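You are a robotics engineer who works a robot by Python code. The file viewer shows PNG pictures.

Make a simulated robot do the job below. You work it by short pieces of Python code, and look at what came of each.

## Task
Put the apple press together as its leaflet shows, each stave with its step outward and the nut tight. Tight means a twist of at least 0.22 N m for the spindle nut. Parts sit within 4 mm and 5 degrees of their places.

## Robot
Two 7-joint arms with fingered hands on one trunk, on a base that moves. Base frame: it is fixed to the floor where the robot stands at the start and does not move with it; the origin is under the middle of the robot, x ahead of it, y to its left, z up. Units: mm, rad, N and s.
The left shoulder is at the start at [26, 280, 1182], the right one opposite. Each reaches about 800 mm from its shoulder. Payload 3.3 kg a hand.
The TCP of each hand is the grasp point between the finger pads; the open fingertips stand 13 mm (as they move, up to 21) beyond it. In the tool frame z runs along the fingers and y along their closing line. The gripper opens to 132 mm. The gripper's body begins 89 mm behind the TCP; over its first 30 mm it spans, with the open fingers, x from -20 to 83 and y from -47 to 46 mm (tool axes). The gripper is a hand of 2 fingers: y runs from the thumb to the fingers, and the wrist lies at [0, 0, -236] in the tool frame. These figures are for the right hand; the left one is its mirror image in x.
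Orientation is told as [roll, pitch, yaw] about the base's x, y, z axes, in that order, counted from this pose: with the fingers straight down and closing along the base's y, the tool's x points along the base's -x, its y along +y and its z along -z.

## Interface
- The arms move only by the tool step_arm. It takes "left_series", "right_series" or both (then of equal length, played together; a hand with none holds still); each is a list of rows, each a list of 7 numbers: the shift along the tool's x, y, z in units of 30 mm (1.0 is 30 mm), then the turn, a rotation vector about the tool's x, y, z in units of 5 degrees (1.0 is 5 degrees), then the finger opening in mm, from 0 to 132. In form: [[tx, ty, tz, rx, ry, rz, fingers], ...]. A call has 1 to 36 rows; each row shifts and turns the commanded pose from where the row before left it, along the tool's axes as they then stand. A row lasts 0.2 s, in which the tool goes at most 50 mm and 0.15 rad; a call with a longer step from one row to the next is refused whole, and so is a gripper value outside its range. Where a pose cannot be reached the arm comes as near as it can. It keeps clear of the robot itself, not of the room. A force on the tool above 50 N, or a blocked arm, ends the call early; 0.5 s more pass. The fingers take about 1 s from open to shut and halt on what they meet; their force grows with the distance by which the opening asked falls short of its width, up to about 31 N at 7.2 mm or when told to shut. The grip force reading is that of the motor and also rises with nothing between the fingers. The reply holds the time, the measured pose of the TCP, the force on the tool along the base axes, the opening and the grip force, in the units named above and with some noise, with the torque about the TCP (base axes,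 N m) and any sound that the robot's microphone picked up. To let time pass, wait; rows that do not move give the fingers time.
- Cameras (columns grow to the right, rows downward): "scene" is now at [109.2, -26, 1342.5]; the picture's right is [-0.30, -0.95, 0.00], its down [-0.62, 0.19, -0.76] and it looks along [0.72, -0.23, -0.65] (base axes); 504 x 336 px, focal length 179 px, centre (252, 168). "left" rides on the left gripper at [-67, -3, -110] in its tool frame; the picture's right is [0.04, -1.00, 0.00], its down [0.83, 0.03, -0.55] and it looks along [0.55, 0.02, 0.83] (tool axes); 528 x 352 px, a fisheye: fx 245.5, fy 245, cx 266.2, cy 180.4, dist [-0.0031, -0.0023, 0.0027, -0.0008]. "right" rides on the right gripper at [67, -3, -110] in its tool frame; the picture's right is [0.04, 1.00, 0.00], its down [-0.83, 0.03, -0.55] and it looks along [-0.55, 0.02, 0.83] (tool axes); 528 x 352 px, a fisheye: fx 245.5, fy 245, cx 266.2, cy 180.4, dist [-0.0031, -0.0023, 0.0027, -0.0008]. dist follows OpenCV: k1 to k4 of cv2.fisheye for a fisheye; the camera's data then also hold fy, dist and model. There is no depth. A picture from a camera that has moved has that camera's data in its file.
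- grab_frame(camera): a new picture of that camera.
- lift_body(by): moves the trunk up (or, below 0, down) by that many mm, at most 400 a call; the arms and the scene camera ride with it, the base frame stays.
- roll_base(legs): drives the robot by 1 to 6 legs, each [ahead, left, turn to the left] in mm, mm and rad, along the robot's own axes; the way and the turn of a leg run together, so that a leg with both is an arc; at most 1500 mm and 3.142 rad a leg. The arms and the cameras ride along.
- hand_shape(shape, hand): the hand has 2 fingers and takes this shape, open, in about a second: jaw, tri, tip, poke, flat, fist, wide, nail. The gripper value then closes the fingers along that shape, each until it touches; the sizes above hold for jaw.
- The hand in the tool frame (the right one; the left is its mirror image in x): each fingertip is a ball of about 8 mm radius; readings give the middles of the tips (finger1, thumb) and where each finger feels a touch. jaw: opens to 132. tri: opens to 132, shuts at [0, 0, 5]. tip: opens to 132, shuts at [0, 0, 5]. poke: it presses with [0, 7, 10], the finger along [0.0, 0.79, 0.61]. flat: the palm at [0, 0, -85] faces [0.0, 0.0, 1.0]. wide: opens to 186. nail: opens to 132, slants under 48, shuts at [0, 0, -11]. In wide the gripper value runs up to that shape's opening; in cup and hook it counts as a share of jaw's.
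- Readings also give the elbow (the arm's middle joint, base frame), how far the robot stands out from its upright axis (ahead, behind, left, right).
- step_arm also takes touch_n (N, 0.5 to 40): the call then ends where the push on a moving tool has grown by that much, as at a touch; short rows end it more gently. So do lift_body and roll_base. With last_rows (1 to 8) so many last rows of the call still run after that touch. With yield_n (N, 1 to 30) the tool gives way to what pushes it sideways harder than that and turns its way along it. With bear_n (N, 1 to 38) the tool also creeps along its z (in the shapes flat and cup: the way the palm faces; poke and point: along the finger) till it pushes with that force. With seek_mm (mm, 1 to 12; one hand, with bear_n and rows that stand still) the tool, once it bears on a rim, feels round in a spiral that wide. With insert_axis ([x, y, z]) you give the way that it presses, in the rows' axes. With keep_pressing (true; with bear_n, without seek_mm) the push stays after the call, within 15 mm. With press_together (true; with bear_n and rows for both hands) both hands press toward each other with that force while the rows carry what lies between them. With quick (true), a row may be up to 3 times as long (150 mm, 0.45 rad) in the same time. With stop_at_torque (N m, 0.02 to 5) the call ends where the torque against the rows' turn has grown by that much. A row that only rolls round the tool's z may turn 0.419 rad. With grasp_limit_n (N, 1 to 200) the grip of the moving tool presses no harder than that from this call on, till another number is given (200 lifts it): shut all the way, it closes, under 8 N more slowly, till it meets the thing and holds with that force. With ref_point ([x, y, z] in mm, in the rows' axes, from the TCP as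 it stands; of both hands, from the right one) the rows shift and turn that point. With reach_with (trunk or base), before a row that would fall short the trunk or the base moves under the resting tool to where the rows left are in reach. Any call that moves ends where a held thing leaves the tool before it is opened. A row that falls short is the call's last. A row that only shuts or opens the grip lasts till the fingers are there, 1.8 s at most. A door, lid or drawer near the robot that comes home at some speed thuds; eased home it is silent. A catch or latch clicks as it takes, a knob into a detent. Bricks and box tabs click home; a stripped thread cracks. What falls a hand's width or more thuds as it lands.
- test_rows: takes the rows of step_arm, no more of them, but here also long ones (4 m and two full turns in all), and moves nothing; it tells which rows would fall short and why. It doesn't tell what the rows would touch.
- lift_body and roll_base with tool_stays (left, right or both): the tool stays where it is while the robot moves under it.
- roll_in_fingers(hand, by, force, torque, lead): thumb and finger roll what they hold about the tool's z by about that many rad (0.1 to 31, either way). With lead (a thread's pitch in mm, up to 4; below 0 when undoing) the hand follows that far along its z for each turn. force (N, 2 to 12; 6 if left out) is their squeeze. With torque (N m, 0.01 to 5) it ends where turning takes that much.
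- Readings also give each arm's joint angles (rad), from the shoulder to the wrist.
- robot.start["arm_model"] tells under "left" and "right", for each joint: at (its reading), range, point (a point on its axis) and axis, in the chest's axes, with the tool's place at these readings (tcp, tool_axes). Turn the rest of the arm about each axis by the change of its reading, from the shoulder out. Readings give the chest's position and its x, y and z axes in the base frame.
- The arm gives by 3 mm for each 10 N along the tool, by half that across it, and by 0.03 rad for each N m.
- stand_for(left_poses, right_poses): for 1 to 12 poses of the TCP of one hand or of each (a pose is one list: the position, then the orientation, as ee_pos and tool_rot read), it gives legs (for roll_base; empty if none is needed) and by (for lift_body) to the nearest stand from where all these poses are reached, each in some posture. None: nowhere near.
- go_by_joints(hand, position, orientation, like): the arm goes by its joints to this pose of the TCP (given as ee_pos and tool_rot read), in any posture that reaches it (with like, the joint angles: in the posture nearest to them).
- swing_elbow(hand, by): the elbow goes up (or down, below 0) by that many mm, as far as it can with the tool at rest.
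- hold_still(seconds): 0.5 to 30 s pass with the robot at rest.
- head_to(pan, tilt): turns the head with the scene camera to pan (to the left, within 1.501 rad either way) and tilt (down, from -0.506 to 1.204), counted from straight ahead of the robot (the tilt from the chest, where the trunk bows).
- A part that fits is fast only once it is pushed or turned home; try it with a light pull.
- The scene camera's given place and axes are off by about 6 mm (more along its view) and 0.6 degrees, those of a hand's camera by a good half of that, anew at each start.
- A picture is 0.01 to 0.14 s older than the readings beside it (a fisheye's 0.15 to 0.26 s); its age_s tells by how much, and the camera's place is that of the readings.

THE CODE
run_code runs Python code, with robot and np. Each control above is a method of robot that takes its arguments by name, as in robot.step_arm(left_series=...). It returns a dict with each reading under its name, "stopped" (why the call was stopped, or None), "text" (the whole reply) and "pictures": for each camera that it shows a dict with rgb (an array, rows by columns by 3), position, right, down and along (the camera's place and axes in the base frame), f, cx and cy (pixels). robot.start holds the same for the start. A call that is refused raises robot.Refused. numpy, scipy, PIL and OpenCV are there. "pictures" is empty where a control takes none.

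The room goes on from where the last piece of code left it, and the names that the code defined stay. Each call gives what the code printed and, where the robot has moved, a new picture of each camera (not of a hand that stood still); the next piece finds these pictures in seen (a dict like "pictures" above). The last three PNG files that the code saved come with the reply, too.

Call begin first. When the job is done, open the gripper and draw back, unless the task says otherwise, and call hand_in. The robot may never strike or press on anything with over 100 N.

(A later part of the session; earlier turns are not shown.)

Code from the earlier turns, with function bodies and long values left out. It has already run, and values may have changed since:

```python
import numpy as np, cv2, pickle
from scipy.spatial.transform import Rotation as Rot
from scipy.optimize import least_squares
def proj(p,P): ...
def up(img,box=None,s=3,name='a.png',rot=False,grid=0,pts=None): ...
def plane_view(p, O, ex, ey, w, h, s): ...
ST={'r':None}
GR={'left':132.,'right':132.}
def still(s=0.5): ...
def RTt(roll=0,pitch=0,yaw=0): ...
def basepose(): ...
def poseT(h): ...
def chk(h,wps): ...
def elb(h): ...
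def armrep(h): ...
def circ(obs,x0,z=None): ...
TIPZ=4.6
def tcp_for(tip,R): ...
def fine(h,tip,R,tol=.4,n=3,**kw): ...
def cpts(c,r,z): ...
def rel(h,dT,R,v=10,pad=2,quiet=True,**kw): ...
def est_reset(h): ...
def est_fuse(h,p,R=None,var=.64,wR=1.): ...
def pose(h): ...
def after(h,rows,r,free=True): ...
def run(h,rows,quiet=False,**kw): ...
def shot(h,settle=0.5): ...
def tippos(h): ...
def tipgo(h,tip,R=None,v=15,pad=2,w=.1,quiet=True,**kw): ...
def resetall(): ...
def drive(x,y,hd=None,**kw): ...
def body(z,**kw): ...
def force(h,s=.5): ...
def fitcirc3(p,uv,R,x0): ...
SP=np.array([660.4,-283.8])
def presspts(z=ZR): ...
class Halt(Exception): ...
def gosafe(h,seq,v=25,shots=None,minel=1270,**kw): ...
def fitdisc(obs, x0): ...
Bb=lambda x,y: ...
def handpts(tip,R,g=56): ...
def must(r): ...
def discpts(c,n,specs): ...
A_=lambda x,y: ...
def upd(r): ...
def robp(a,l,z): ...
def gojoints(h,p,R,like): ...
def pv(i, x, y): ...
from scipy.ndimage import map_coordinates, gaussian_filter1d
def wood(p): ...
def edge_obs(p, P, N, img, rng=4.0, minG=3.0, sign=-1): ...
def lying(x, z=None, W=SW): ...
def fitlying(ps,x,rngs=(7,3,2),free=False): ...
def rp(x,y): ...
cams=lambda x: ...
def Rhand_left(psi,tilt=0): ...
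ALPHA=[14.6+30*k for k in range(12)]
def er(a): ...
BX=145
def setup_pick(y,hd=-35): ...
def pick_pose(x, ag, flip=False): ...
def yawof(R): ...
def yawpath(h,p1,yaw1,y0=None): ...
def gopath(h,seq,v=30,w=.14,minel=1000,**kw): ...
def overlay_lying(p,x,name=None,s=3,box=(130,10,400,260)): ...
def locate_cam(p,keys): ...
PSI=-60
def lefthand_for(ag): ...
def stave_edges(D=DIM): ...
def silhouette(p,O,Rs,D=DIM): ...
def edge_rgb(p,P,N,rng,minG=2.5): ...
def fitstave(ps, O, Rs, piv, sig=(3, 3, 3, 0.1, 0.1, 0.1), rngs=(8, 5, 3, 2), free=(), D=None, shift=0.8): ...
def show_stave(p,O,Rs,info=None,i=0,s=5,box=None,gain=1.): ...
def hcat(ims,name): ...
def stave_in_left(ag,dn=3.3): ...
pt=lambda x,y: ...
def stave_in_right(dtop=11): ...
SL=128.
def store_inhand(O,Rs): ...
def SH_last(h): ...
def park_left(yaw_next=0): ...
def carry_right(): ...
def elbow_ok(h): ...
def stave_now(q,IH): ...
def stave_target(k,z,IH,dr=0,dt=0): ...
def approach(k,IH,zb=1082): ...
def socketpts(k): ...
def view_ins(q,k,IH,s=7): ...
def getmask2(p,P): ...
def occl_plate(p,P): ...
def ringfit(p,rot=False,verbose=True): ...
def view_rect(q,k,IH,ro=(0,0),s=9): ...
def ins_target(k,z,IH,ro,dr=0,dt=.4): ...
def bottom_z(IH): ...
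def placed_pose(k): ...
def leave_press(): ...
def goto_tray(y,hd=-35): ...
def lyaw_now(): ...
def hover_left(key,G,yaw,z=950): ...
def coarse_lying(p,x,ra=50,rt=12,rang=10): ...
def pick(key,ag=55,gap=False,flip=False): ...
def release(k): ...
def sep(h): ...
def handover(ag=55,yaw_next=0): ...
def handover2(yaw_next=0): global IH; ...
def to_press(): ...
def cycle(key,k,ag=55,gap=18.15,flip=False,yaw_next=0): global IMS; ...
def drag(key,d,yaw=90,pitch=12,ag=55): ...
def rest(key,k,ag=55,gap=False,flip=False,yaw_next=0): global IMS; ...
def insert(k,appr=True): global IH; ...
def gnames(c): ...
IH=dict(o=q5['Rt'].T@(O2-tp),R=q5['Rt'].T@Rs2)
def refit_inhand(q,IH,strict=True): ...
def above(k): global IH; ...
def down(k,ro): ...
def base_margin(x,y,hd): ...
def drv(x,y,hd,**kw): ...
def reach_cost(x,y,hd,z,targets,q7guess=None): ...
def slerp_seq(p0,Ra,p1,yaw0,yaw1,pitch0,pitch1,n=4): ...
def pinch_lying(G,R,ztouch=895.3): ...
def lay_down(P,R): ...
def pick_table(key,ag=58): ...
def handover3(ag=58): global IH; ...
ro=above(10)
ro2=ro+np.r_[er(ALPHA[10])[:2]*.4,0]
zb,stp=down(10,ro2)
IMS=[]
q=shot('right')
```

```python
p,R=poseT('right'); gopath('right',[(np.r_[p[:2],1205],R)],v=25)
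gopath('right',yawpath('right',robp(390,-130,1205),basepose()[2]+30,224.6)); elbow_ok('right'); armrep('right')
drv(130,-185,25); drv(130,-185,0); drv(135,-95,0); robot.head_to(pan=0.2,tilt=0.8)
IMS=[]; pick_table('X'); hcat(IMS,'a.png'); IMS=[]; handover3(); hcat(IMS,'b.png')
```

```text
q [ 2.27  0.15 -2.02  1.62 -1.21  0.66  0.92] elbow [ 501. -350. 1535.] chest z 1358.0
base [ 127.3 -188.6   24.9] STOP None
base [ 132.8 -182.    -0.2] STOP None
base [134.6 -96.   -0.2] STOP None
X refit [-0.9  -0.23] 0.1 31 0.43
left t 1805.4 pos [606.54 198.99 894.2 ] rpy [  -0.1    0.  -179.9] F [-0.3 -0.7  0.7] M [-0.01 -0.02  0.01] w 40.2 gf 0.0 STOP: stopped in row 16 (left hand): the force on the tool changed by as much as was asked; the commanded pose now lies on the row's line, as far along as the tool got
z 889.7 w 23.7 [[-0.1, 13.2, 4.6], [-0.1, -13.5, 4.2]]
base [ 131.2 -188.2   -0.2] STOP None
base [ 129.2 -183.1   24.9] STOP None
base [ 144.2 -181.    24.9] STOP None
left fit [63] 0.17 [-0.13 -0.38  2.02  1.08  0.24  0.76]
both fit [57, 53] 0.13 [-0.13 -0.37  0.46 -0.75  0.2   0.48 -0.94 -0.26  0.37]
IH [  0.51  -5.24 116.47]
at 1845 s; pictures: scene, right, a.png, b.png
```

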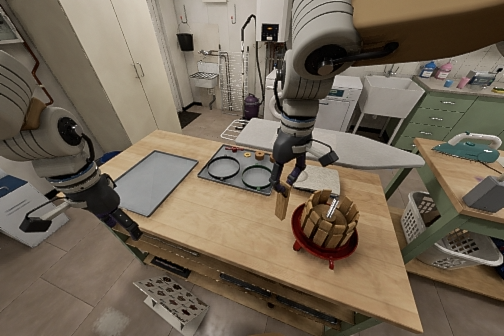

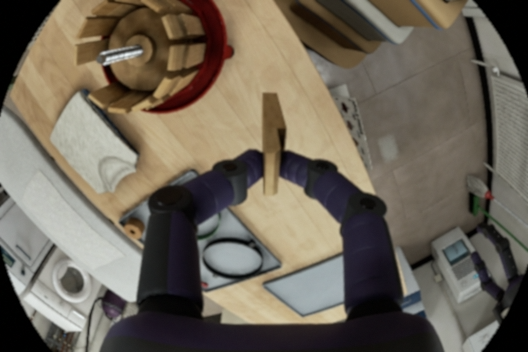

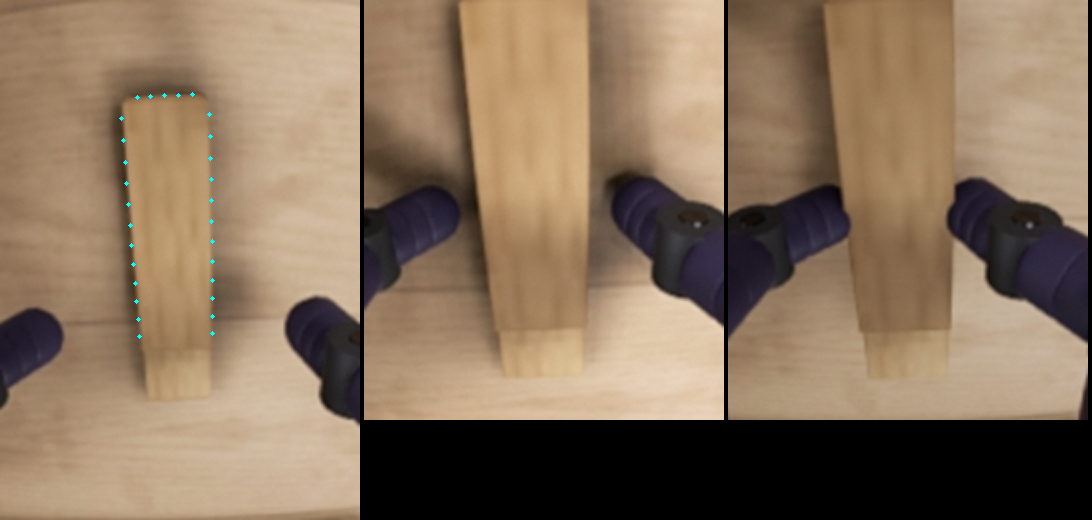

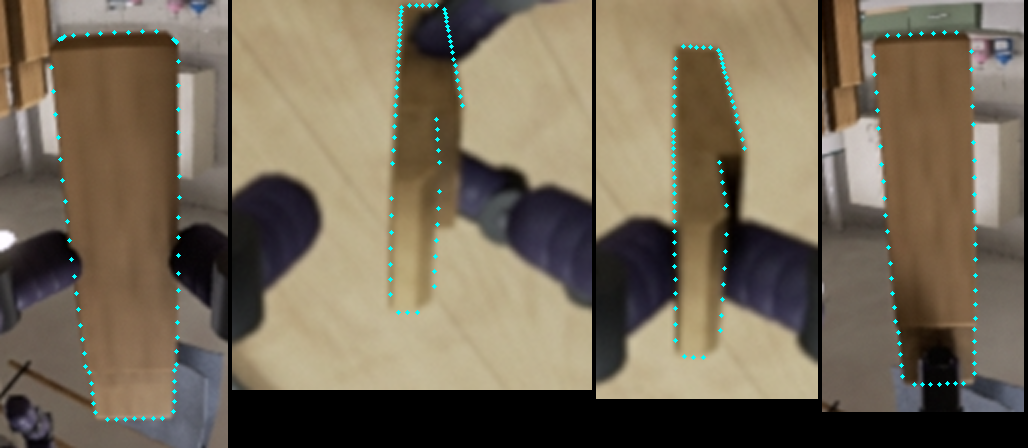

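```python
drv(125,-220,25); drv(125,-220,45); drv(135,-390,45); robot.head_to(pan=-0.6,tilt=0.75)
k=11; RO=np.array([1.3,-.9,0]); tip,R=ins_target(k,1082,IH,RO,dt=0); zt=tip[2]+TIPZ; print(poseT('right')[0],yawof(poseT('right')[1]))
ways=[np.r_[560,-300,zt]]+[np.r_[SP,zt]+er(b_)*80 for b_ in (215,260,305)]
seq=[(w_,RTt(0,0,75+(254.6-75)*(i+1)/5)) for i,w_ in enumerate(ways)]+[(tcp_for(tip,R),R)]
print(chk('right',seq+[(tcp_for(tip-[0,0,152],R),R)]))
gopath('right',seq,v=25); elbow_ok('right'); armrep('right')
q=shot('right'); IH=refit_inhand(q,IH)
must(tipgo('right',*ins_target(k,1064,IH,RO,dt=0),v=8,touch_n=3)); q=shot('right'); IH=refit_inhand(q,IH); hcat([view_ins(q,k,IH,5)],'a.png')
```

```text
base [ 126.4 -224.6   24.9] STOP None
base [ 123.6 -217.2   45.1] STOP None
base [ 135.  -392.4   45.2] STOP None
[ 502.06 -202.86 1203.8 ] 75.5158373982425
every row is in reach
Traceback (most recent call last):
  File "code150", line 6, in <module>
    gopath('right',seq,v=25); elbow_ok('right'); armrep('right')
                              ~~~~~~~~^^^^^^^^^
  File "code88", line 9, in elbow_ok
    if e[0]>560 and e[2]>1510: raise Halt('elbow near the towels %s'%e)
                               ^^^^^^^^^^^^^^^^^^^^^^^^^^^^^^^^^^^^^^^^
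Halt: elbow near the towels [ 569.68 -474.36 1518.2 ]
at 1857 s; pictures: scene, right, left
```

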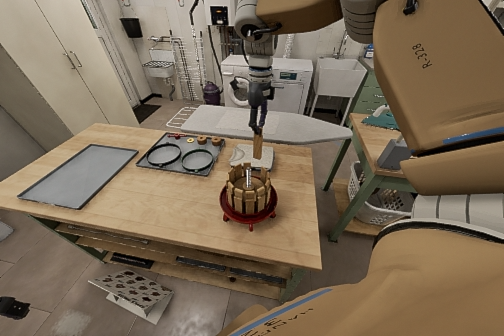

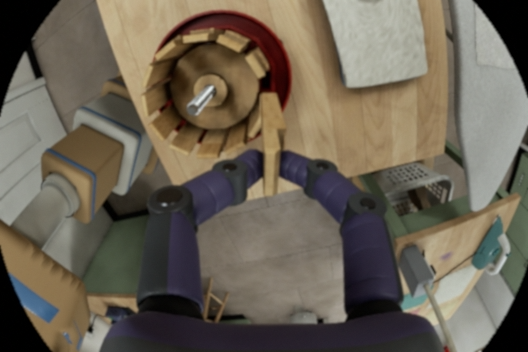

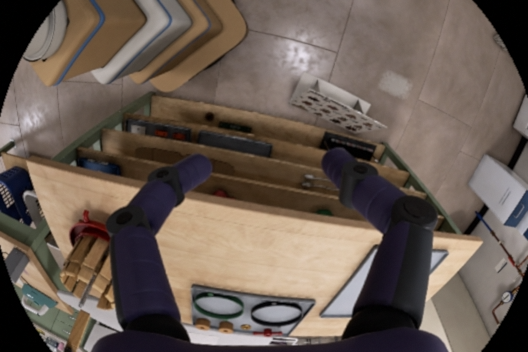

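```python
q=shot('right'); IH=refit_inhand(q,IH)
must(tipgo('right',*ins_target(k,1064,IH,RO,dt=0),v=8,touch_n=3)); q=shot('right'); IH=refit_inhand(q,IH); I1=view_ins(q,k,IH,5)
must(tipgo('right',*ins_target(k,1000,IH,RO,dt=0),v=4,touch_n=2)); q=shot('right'); I2=view_ins(q,k,IH,5)
must(tipgo('right',*ins_target(k,956,IH,RO,dt=0),v=4,touch_n=2)); q=shot('right')
must(tipgo('right',*ins_target(k,955,IH,RO,dt=0.2),v=3)); q=shot('right')
hcat([I1,I2],'b.png'); hcat([view_rect(q,k,IH,RO,7),view_ins(q,k,IH,5)],'a.png'); armrep('right')
```

```text
inhand [56] 0.37 d [ 0.2  -0.23 -0.01 -0.46  0.25  0.07] o [  0.81  -6.42 116.43]
inhand [57] 0.32 d [1.87 0.13 0.08 0.12 0.99 0.05] o [  0.96  -6.06 116.34]
   q [ 2.    0.43 -2.49  1.24 -1.    0.58 -2.84] elbow [ 603. -463. 1448.] chest z 1356.6
at 1869 s; pictures: scene, right, b.png, a.png
```

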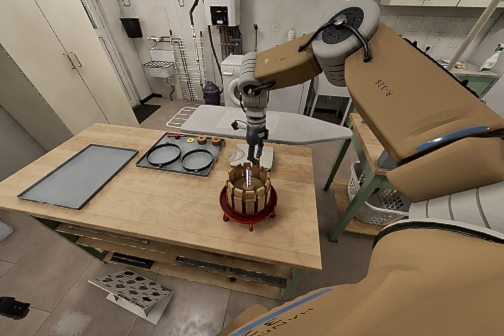

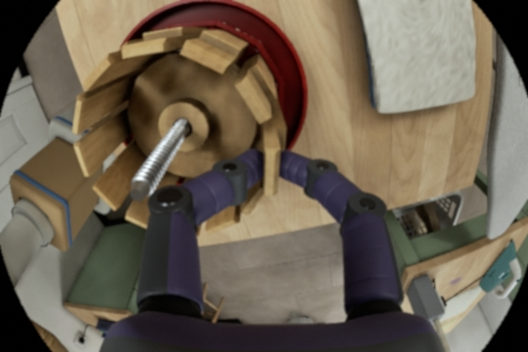

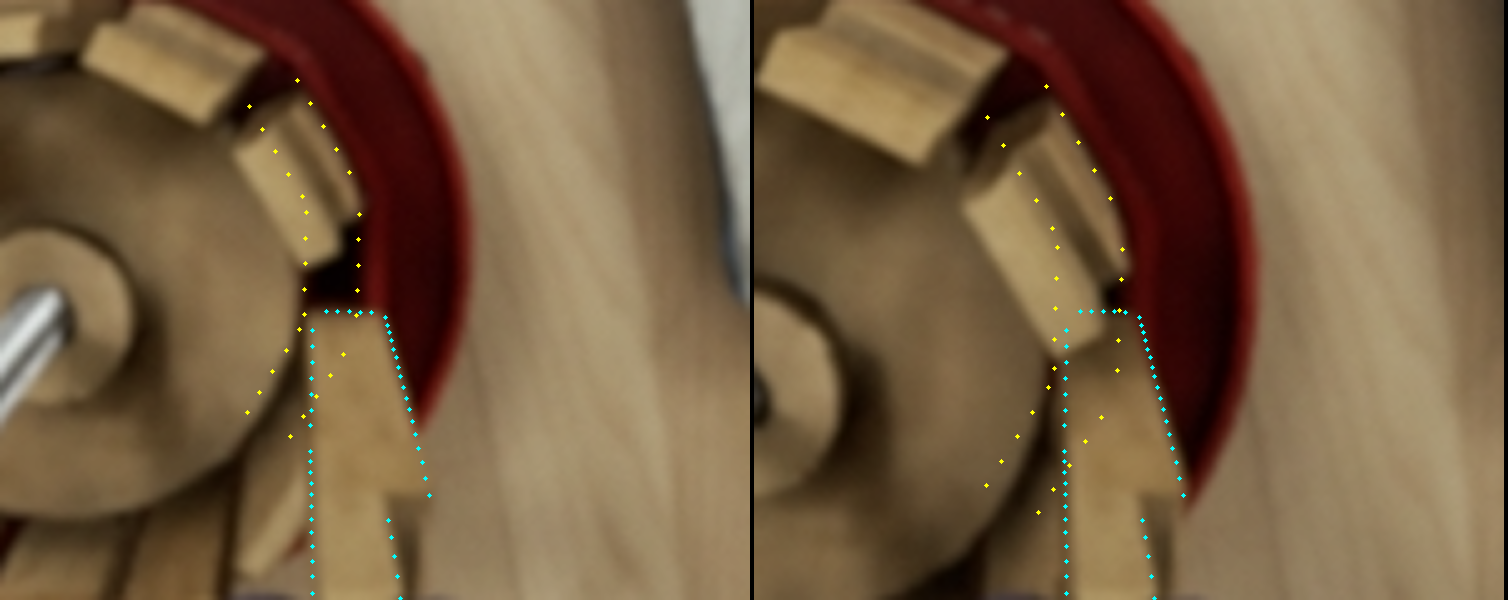

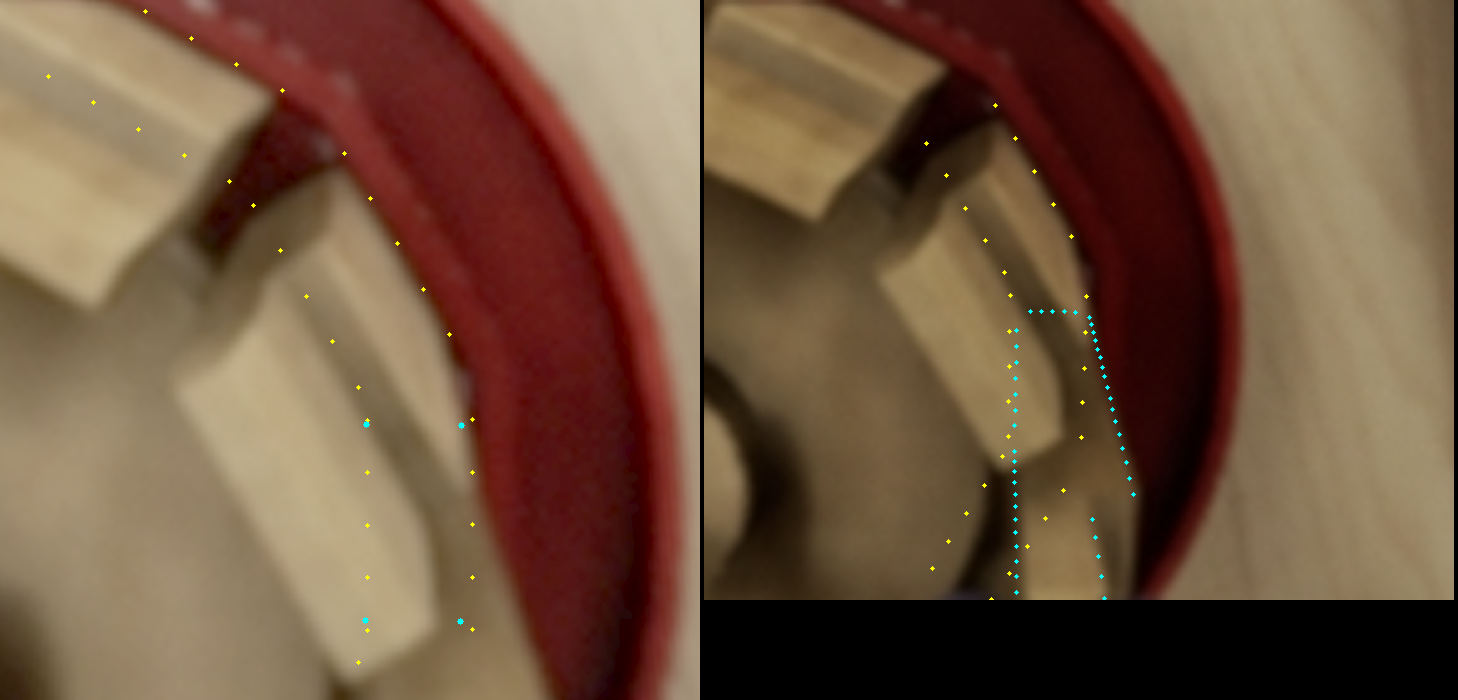

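```python
ro2=RO+np.r_[er(ALPHA[11])[:2]*.7,0]
must(tipgo('right',*ins_target(k,954,IH,ro2),v=2)); shot('right')
zb,stp=down(11,ro2)
```

```text
right t 1874.7 pos [ 730.23 -302.89 1052.3 ] rpy [   1.3   -1.4 -105.9] F [-0.7 -0.1  0.4] M [-0.01 -0.01 -0.01] w 3.6 gf 19.9 STOP: stopped in row 18 (right hand): the force on the tool changed by as much as was asked; the commanded pose now lies on the row's line, as far along as the tool got
bottom 931.3
at 1875 s; pictures: scene, right, a.png
```

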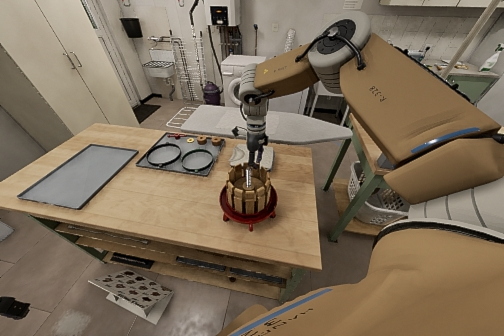

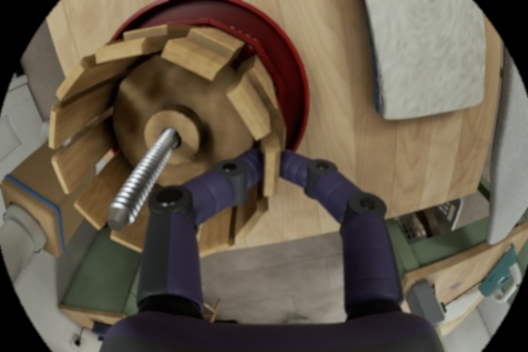

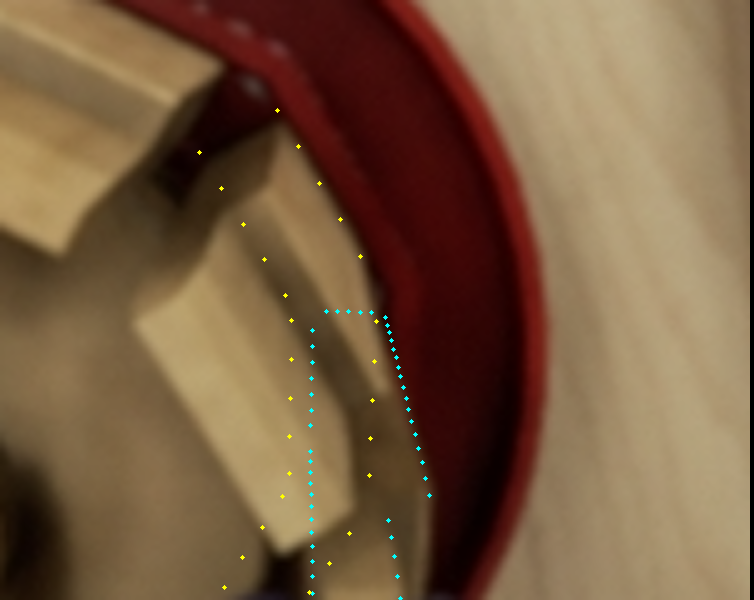

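```python
IMS=[]; release(11)
p,R=poseT('right'); gopath('right',[(np.r_[p[:2],1150],R)],v=20)
# camera over the spindle, looking down
def cam_over(h,C,yaw,tilt=33.5):
    R=RTt(0,tilt if h=='right' else -tilt,yaw); off=np.array([67 if h=='right' else -67,-3,-110.]); return np.array(C,float)-R@off,R
print(RTt(0,33.5,0)@[-.55,.02,.83])
gopath('right',[(np.array([690,-320,1150.]),RTt(0,0,200)),(np.array([650,-300,1150.]),RTt(0,0,140))],v=20)
C,Rc=cam_over('right',[SP[0],SP[1],1275],120); print(C,chk('right',[(C,Rc)]))
gopath('right',[(C,Rc)],v=20); armrep('right'); qt=shot('right',1)
top_=plane_view(qt,np.r_[SP[0]+110,SP[1]+110,1058],np.array([0,-1.,0]),np.array([-1.,0,0]),220,220,4)
hcat([top_],'a.png')
```

```text
press [-0.38 -0.28  3.04]
[ 0.    0.02 -1.  ]
[ 660.22 -289.49 1146.29] right hand would fall short: row 2 (row 2: joint 3, 5 at its end (1 is at the shoulder); short by 2.0 mm and 0.052 rad; the last pose is in reach with the trunk moved by 100.0 mm; with reach_with the robot looks for a place from which the rows are in reach)
Traceback (most recent call last):
  File "code153", line 9, in <module>
    gopath('right',[(C,Rc)],v=20); armrep('right'); qt=shot('right',1)
    ~~~~~~^^^^^^^^^^^^^^^^^^^^^^^
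Halt: NOT REACHABLE right hand would fall short: row 2 (row 2: joint 3, 5 at its end (1 is at the shoulder); short by 2.0 mm and 0.052 rad; the last pose is in reach with the trunk moved by 100.0 mm; with reach_with the robot looks for a place from which the rows are in reach)
at 1885 s; pictures: scene, right
```

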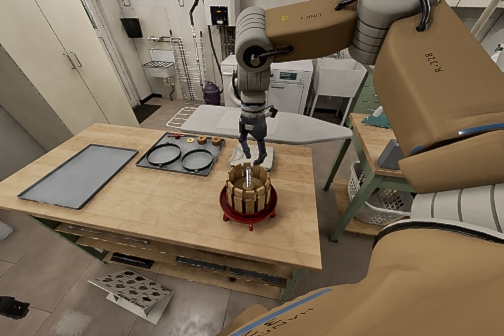

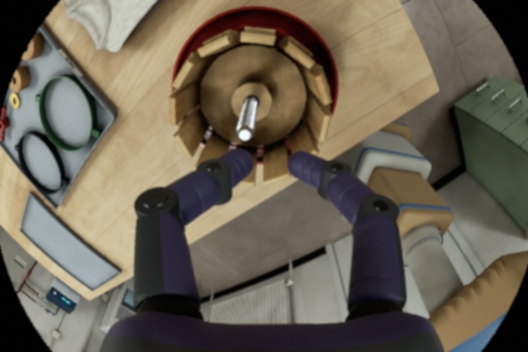

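```python
must(run('right',[[0,0,0,0,0,0,110.]]*4,quiet=True))
C,Rc=cam_over('right',[SP[0],SP[1],1275],200); print(C,chk('right',[(C,RTt(0,15,170)),(C,Rc)]))
gopath('right',[(C,RTt(0,15,170)),(C,Rc)],v=20); armrep('right'); qt=shot('right',1)
def topview(q,z,s=4,half=110): return plane_view(q,np.r_[SP[0]+half,SP[1]+half,z],np.array([0,-1.,0]),np.array([-1.,0,0]),2*half,2*half,s)
im=topview(qt,1058).copy()
for k_ in range(12):
    O,Rs=placed_pose(k_)
    for a0,b1 in((-14,0),(14,0),(14,8),(-14,8)):
        P=O+Rs@[a0,b1,128]; cv2.circle(im,(int((SP[1]+110-P[1])*4),int((SP[0]+110-P[0])*4)),2,(0,255,255),-1)
hcat([im],'a.png')
```

```text
[ 665.98 -284.96 1146.29] every row is in reach
   q [ 2.26  0.47 -2.29  2.14 -1.18 -0.21 -1.15] elbow [ 582. -497. 1512.] chest z 1356.2
at 1891 s; pictures: scene, right, a.png
```

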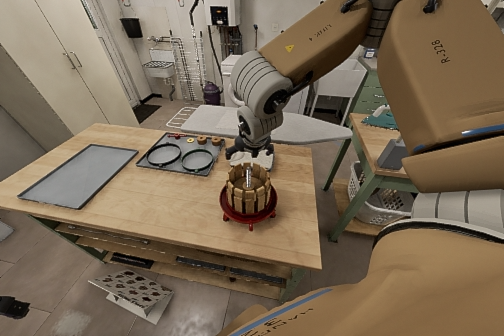

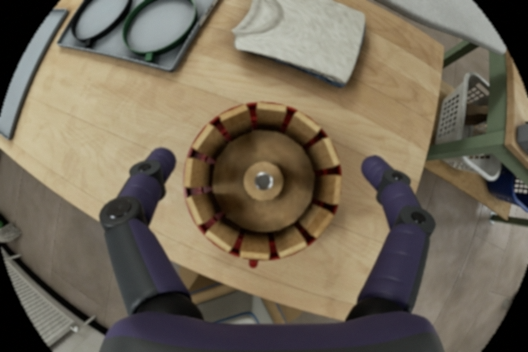

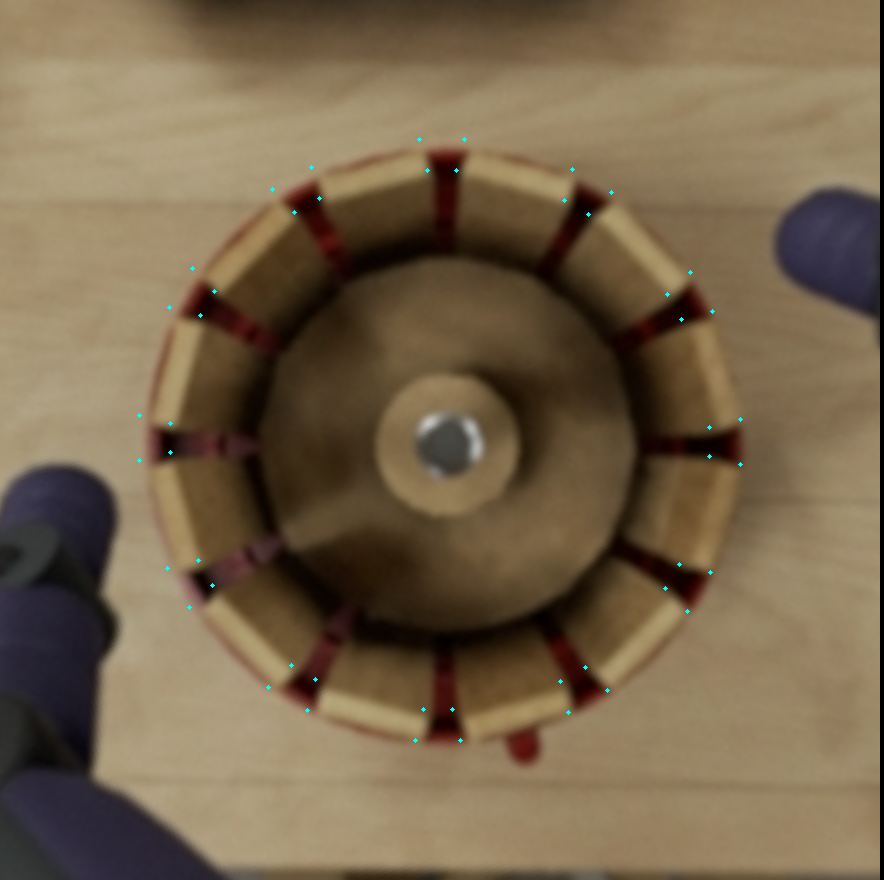

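```python
gopath('right',[(np.array([620,-280,1170.]),RTt(0,15,170)),(np.array([560,-240,1180.]),RTt(0,0,125)),(robp(390,-130,1180),RTt(0,0,75))],v=25); armrep('right')
r=upd(robot.hand_shape(shape='wide',hand='right')); GR['right']=186.; print(r['right_width'],r['right_fingertips'])
for g in (186,180,171,160,150):
    r=must(run('right',[[0,0,0,0,0,0,float(g)]]*3,quiet=True)); print(g,r['right_width'],r['right_fingertips'])
r=must(run('right',[[0,0,0,0,0,0,186.]]*3,quiet=True))
drv(120,-390,45); drv(120,-390,90); drv(220,-390,90); drv(220,-130,90); robot.head_to(pan=-1.0,tilt=0.65); print(poseT('right')[0],yawof(poseT('right')[1])); armrep('right')
```

```text
q [ 2.2   0.17 -1.99  1.65 -1.22  0.59  0.93] elbow [ 535. -417. 1517.] chest z 1355.1
182.9 [[0.3, 98.7, -11.3], [-0.2, -100.9, -13.9]]
186 182.9 [[0.3, 98.7, -11.3], [0.1, -100.7, -14.8]]
180 180.2 [[-0.2, 98.6, -9.8], [-0.5, -98.1, -12.7]]
171 173.7 [[0.2, 92.9, -6.7], [0.2, -93.8, -9.0]]
160 160.8 [[-0.4, 86.9, -2.2], [-0.2, -89.3, -4.1]]
150 149.1 [[0.2, 82.6, 0.4], [-0.3, -82.8, -1.0]]
base [ 117.3 -387.7   45.2] STOP None
base [ 120.5 -388.8   89.7] STOP None
base [ 223.1 -393.4   89.6] STOP None
base [ 218.1 -132.2   89.5] STOP None
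[ 352.8   260.44 1180.6 ] 119.46170028477664
   q [ 2.2   0.17 -1.99  1.66 -1.23  0.59  0.94] elbow [ 527.  131. 1520.] chest z 1357.6
at 1912 s; pictures: scene, right, left
```

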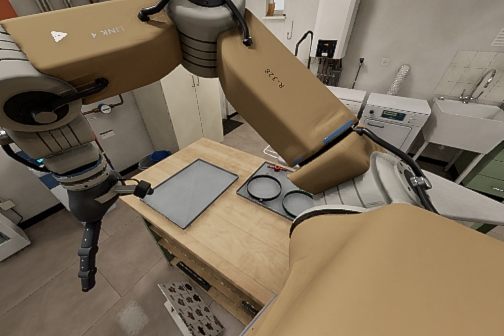

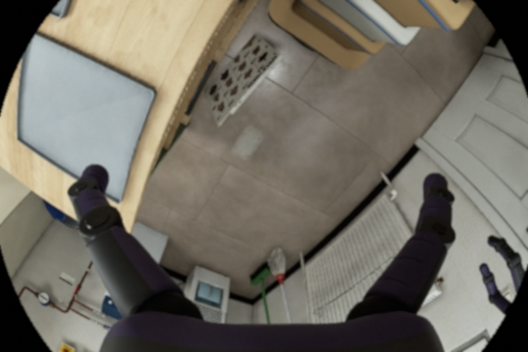

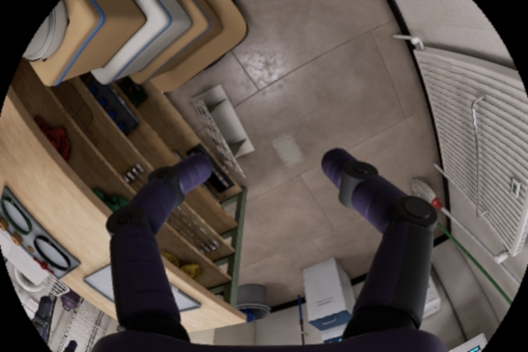

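```python
Rw=RTt(0,-20,42)
seq=[(np.array([560,290,1140.]),RTt(0,-10,90)),(np.array([740,270,1080.]),RTt(0,-20,60)),(np.array([880,225,1020.]),Rw)]
print(chk('right',seq+[(np.array([893,218,885.]),Rw)]))
gosafe('right',seq,v=25); Vh=[shot('right',1)]
gosafe('right',[(np.array([930,190,990.]),RTt(0,-10,35))],v=15); Vh.append(shot('right',1))
hcat([up(Vh[0],(100,0,430,260),3,None)],'a.png'); hcat([up(Vh[1],(100,0,430,260),3,None)],'b.png')
```

```text
every row is in reach
right t 1914.8 pos [ 558.79  288.53 1139.5 ] rpy [-0.2 -9.9 89.9] F [ 1.1 -0.1  0.3] M [-0.01 -0.    0.06] w 184.2 gf 0.1 STOP: None
   q [ 2.2   0.78 -2.15  1.87 -1.24  0.22  1.03] elbow [ 686.   79. 1474.] chest z 1356.5
right t 1917.0 pos [ 740.9   271.65 1079.4 ] rpy [ -0.2 -20.1  60.2] F [ 0.  -0.1 -1.2] M [-0.02  0.01  0.01] w 184.2 gf 0.0 STOP: None
   q [ 2.13  1.23 -2.24  1.81 -1.22 -0.17  1.05] elbow [ 767.   -5. 1402.] chest z 1354.2
right t 1918.9 pos [ 878.86  223.84 1020.2 ] rpy [  0.1 -20.1  41.9] F [-0.8  0.1  1.1] M [-0.    0.02  0.01] w 184.2 gf 0.0 STOP: None
   q [ 1.95  1.41 -2.22  1.44 -1.07 -0.17  0.85] elbow [ 783.  -45. 1361.] chest z 1351.9
right t 1921.4 pos [931.57 189.93 991.5 ] rpy [ 0.4 -9.9 34.9] F [-0.2  0.4 -0.2] M [-0.03 -0.01 -0.03] w 184.2 gf 0.1 STOP: None
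   q [ 1.73  1.26 -2.23  0.94 -1.03  0.23  0.72] elbow [ 770.   -3. 1354.] chest z 1354.2
at 1922 s; pictures: scene, right, a.png, b.png
```

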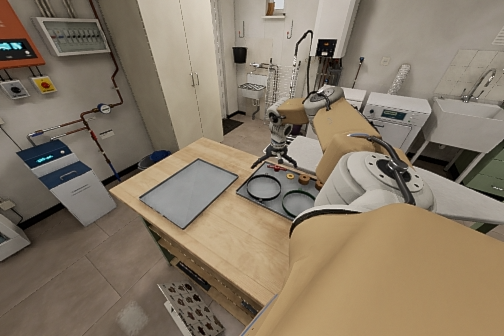

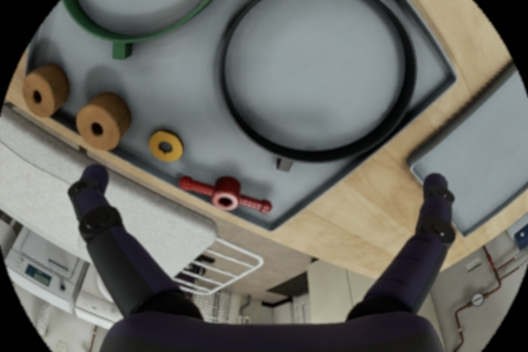

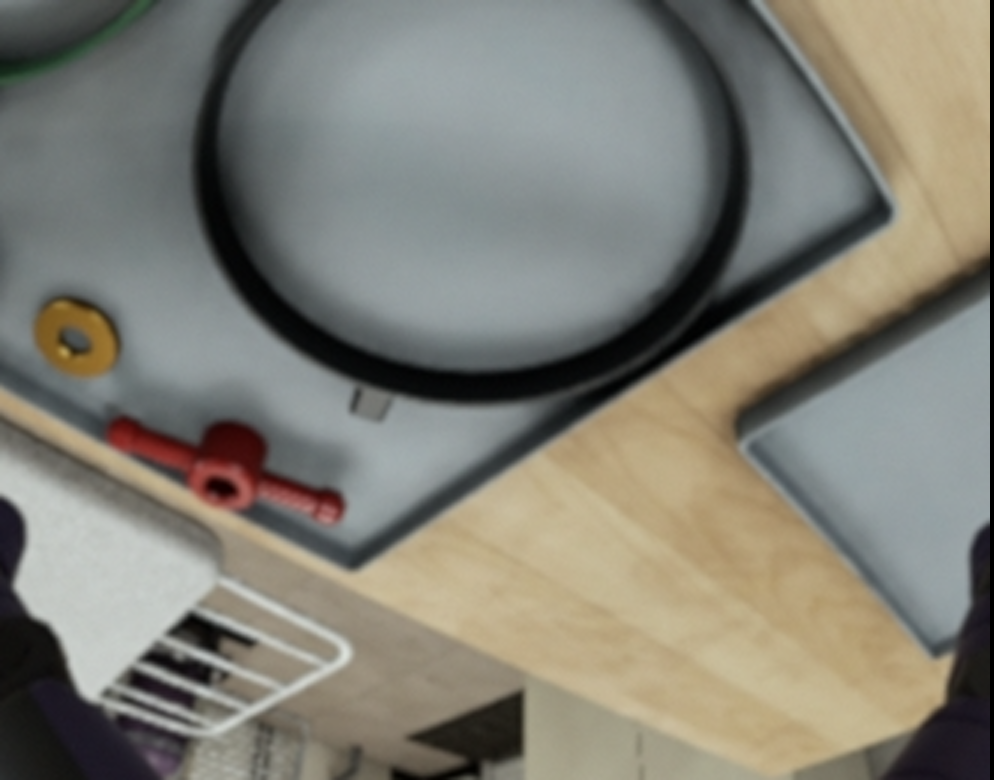

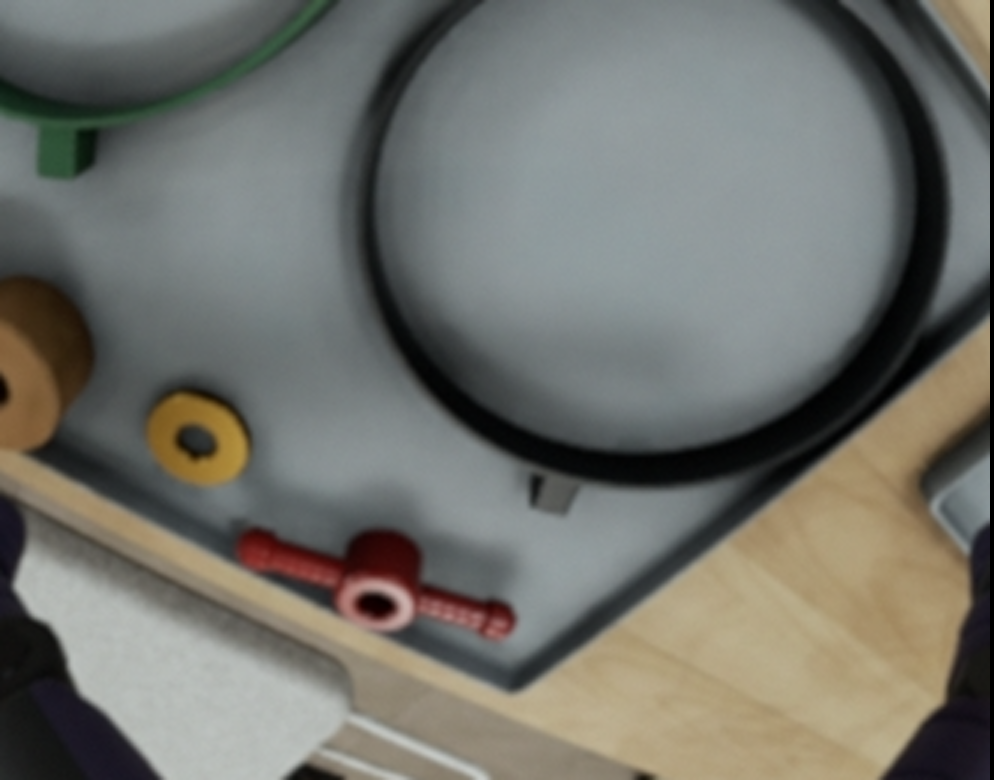

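```python
def pj(p,P):
    o=proj(p,np.atleast_2d(P)); return np.asarray(o)[:,:2] if np.ndim(o)==2 and np.shape(o)[1]>=2 else np.asarray(o).T
print(np.shape(proj(Vh[0],np.array([[890,216,901.],[880,216,901.],[870,216,901.]]))))
def hand_mask(p,uv):
    im=p['rgb'].astype(float); u=np.clip(uv[:,0].round().astype(int),0,im.shape[1]-1); v=np.clip(uv[:,1].round().astype(int),0,im.shape[0]-1)
    c=im[v,u]; return (c[:,2]>c[:,1]+8)&(c[:,2]>c[:,0]+3)&(c.sum(1)<330)
def ring_model(p,c,nrm,Ro,Ri,H,az,outer=True,inner=True):
    # c: centre of the top face; gives silhouette points and their outward (away from the metal) directions
    Rq=Rot.from_rotvec(np.cross([0,0,1.],nrm)).as_matrix(); E=np.stack([np.cos(az),np.sin(az),0*az],1)@Rq.T; out=[]
    if outer:
        P=c+E*Ro; vis=((p['position']-P)*E).sum(1)>0; out.append((P-np.outer(vis*H,nrm),E))
    if inner:
        P=c+E*Ri; vis=((p['position']-P)*E).sum(1)<0; out.append((P-np.outer(vis*H,nrm),-E))
    return np.vstack([o[0] for o in out]),np.vstack([o[1] for o in out])
def find_edges(p,P,D,rng,score):
    uv=pj(p,P); d=pj(p,P+D*.5)-uv; d/=np.linalg.norm(d,axis=1)[:,None]+1e-9
    s=np.arange(-rng-2,rng+2.01,.25); U=uv[:,None,:]+d[:,None,:]*s[None,:,None]; im=p['rgb'].astype(float)
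    C=np.stack([map_coordinates(im[...,i],[U[...,1],U[...,0]],order=1,mode='nearest') for i in range(3)],-1)
    g=gaussian_filter1d(score(C),2.5,axis=1,order=1)*4; g[:,np.abs(s)>rng]=-1e9
    j=g.argmax(1); gm=g.max(1); off=s[j]; Q=uv+d*off[:,None]
    ok=(gm>4)&(np.abs(off)<rng-.2)&(Q[:,0]>3)&(Q[:,0]<524)&(Q[:,1]>3)&(Q[:,1]<312)&(np.hypot(Q[:,0]-266,Q[:,1]-180)<262)&~hand_mask(p,Q+d*2)&~hand_mask(p,Q-d*2)
    return Q,d,ok
lum=lambda C:(C.mean(-1)/255.)**1.0*255
def fit_ring(ps,c,Ro,Ri,H,score=lum,free='xyR',rngs=(6,3,2),nrm=(0,0,1.),lug=None,outer=True,inner=True,n=72,azr=None):
    az=np.linspace(0,2*np.pi,n,endpoint=False) if azr is None else np.radians(np.linspace(*azr,n))
    if lug is not None: az=az[np.abs(((np.degrees(az)-lug+90)%180)-90)>10]
    x=np.r_[c,Ro,Ri,H,nrm[0],nrm[1]].astype(float); x0=x.copy()
    sig=np.array([30 if 'x' in free else .01,30 if 'y' in free else .01,10 if 'z' in free else .01,3 if 'R' in free else .01,3 if 'R' in free else .01,5 if 'H' in free else .01]+[.2 if 't' in free else 1e-5]*2)
    mod=lambda p,x:ring_model(p,x[:3],np.r_[x[6:8],np.sqrt(1-x[6]**2-x[7]**2)],x[3],x[4],x[5],az,outer,inner)
    for rng in rngs:
        E=[find_edges(p,*mod(p,x),rng,score) for p in ps]
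        fn=lambda x:np.r_[np.concatenate([((pj(p,mod(p,x)[0])-Q)*d).sum(1)[ok] for p,(Q,d,ok) in zip(ps,E)]),(x-x0)/sig]
        s=least_squares(fn,x,loss='soft_l1',f_scale=.4,x_scale=np.minimum(sig,1)); x=s.x
    ims=[]
    for p,(Q,d,ok) in zip(ps,E):
        uv=pj(p,mod(p,x)[0]); S=3; im=cv2.resize(p['rgb'],None,fx=S,fy=S,interpolation=cv2.INTER_CUBIC)
        for (u,v),o in zip(uv,ok): cv2.circle(im,(int((u+.5)*S),int((v+.5)*S)),2,(0,255,255) if o else (255,0,255),-1)
        lo=np.maximum(uv.min(0)-25,0).astype(int); hi=np.minimum(uv.max(0)+25,[528,352]).astype(int); ims.append(im[lo[1]*S:hi[1]*S,lo[0]*S:hi[0]*S])
    return x,[int(e[2].sum()) for e in E],float(np.median(np.abs(s.fun[:-8]))),ims
xb,n,md,ims=fit_ring(Vh,[890.6,216,901],85.5,82,18,free='xyRH',lug=19); print(xb,n,md); hcat(ims,'a.png')
```

```text
(3, 2)
[889.35 215.12 901.    85.15  82.61  15.5    0.    -0.  ] [97, 99] 0.474496589776485
at 1922 s; pictures: a.png
```

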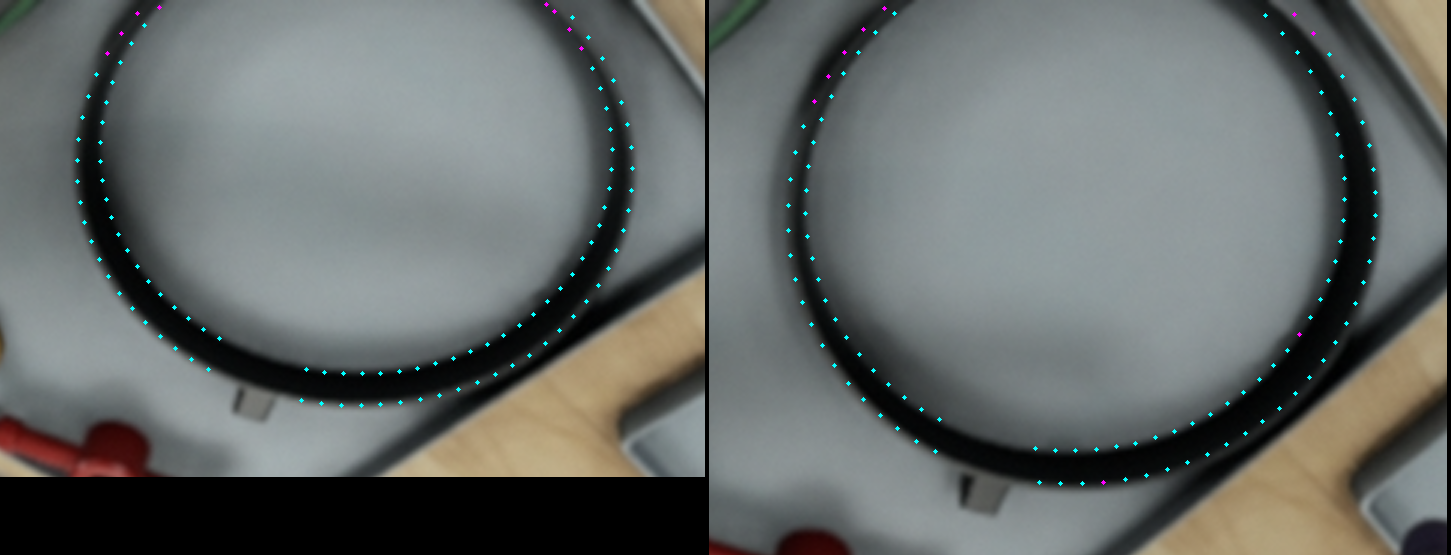

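```python
def tipmid(h):
    ft=np.array(ST['r'][h+'_fingertips']); p,R=poseT(h); return p+R@ft.mean(0)
Rw=RTt(0,-15,40)
def tcpw(mid,R,off=(0,-1,-12.5)): return np.array(mid,float)-R@np.array(off)
gosafe('right',[(tcpw([889.4,215.1,940],Rw),Rw)],v=15); Vh.append(shot('right',1))
x3,n,md,ims=fit_ring(Vh,[889.4,215.1,900],85.2,82.5,16,free='xyzRH',lug=19); print(x3,n,md)
x3,n,md,ims=fit_ring(Vh[2:],x3[:3],x3[3],x3[4],x3[5],free='xy',lug=19); print(x3,n,md); hcat(ims,'a.png'); print(tipmid('right'),ST['r']['right_fingertips'])
```

```text
right t 1923.9 pos [890.88 217.76 926.9 ] rpy [ -0.3 -15.1  39.9] F [-0.6 -0.4 -0.7] M [-0.02 -0.03 -0.04] w 184.2 gf 0.0 STOP: None
   q [ 1.51  1.23 -2.18  1.14 -0.77  0.03  0.89] elbow [ 770.    2. 1333.] chest z 1354.2
[888.99 215.17 901.89  85.17  82.39  16.33   0.     0.  ] [90, 96, 94] 0.5098478392577959
[888.64 215.49 901.89  85.17  82.39  16.33  -0.     0.  ] [101] 0.3053923470763057
[888.3  216.2  940.17] [[-0.3, 101.7, -11.9], [0.0, -101.1, -14.6]]
at 1925 s; pictures: scene, right, a.png
```

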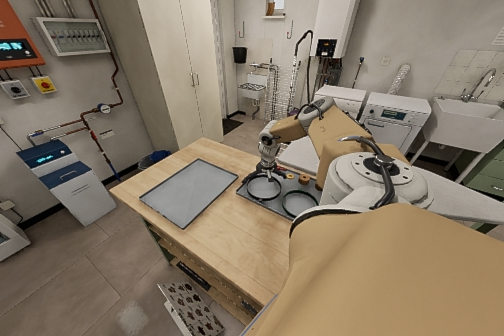

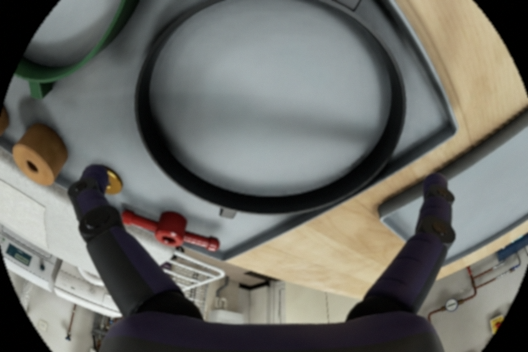

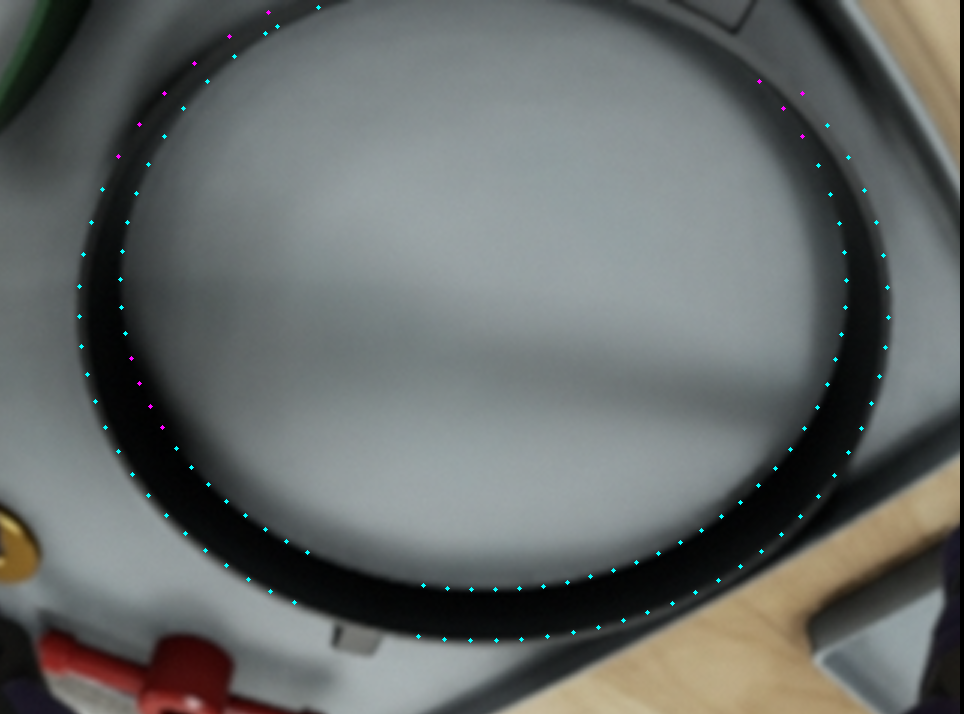

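```python
def roll_tool(R,deg): return R@Rot.from_rotvec([np.radians(deg),0,0]).as_matrix()
Rw2=roll_tool(Rw,-.7); print((Rw2@np.array([[0,101,-11.9],[0,-101,-14.6]]).T)[2])
def tcpgo(h,p,R,**kw): return tipgo(h,np.array(p,float)+TIPZ*R[:,2],R,**kw)
off=(0,-.3,-13.2)
must(tcpgo('right',tcpw([888.7,215.4,908],Rw2,off),Rw2,v=6,touch_n=2)); shot('right')
r=tcpgo('right',tcpw([888.7,215.4,886],Rw2,off),Rw2,v=1.2,touch_n=2); print(r['stopped'],tipmid('right'),r.get('right_touch'))
q=shot('right'); x3,n,md,ims=fit_ring([q],x3[:3],x3[3],x3[4],x3[5],free='xy',lug=19); print(x3,n,md)
hcat([up(q,(30,0,500,260),3,None)],'a.png')
```

```text
[12.69 12.91]
right t 1931.1 pos [891.56 218.75 879.  ] rpy [  0.6 -15.1  40.2] F [-0.7 -0.4  0.3] M [-0.06 -0.01 -0.01] w 185.8 gf 0.0 STOP: stopped in row 17 (right hand): the force on the tool changed by as much as was asked; the commanded pose now lies on the row's line, as far along as the tool got
stopped in row 17 (right hand): the force on the tool changed by as much as was asked; the commanded pose now lies on the row's line, as far along as the tool got [888.66 217.28 892.86] [None, [1.8, -102.3, -7.9]]
[890.2  215.02 901.89  85.17  82.39  16.33   0.     0.  ] [85] 0.8997562065345549
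at 1932 s; pictures: scene, right, a.png
```

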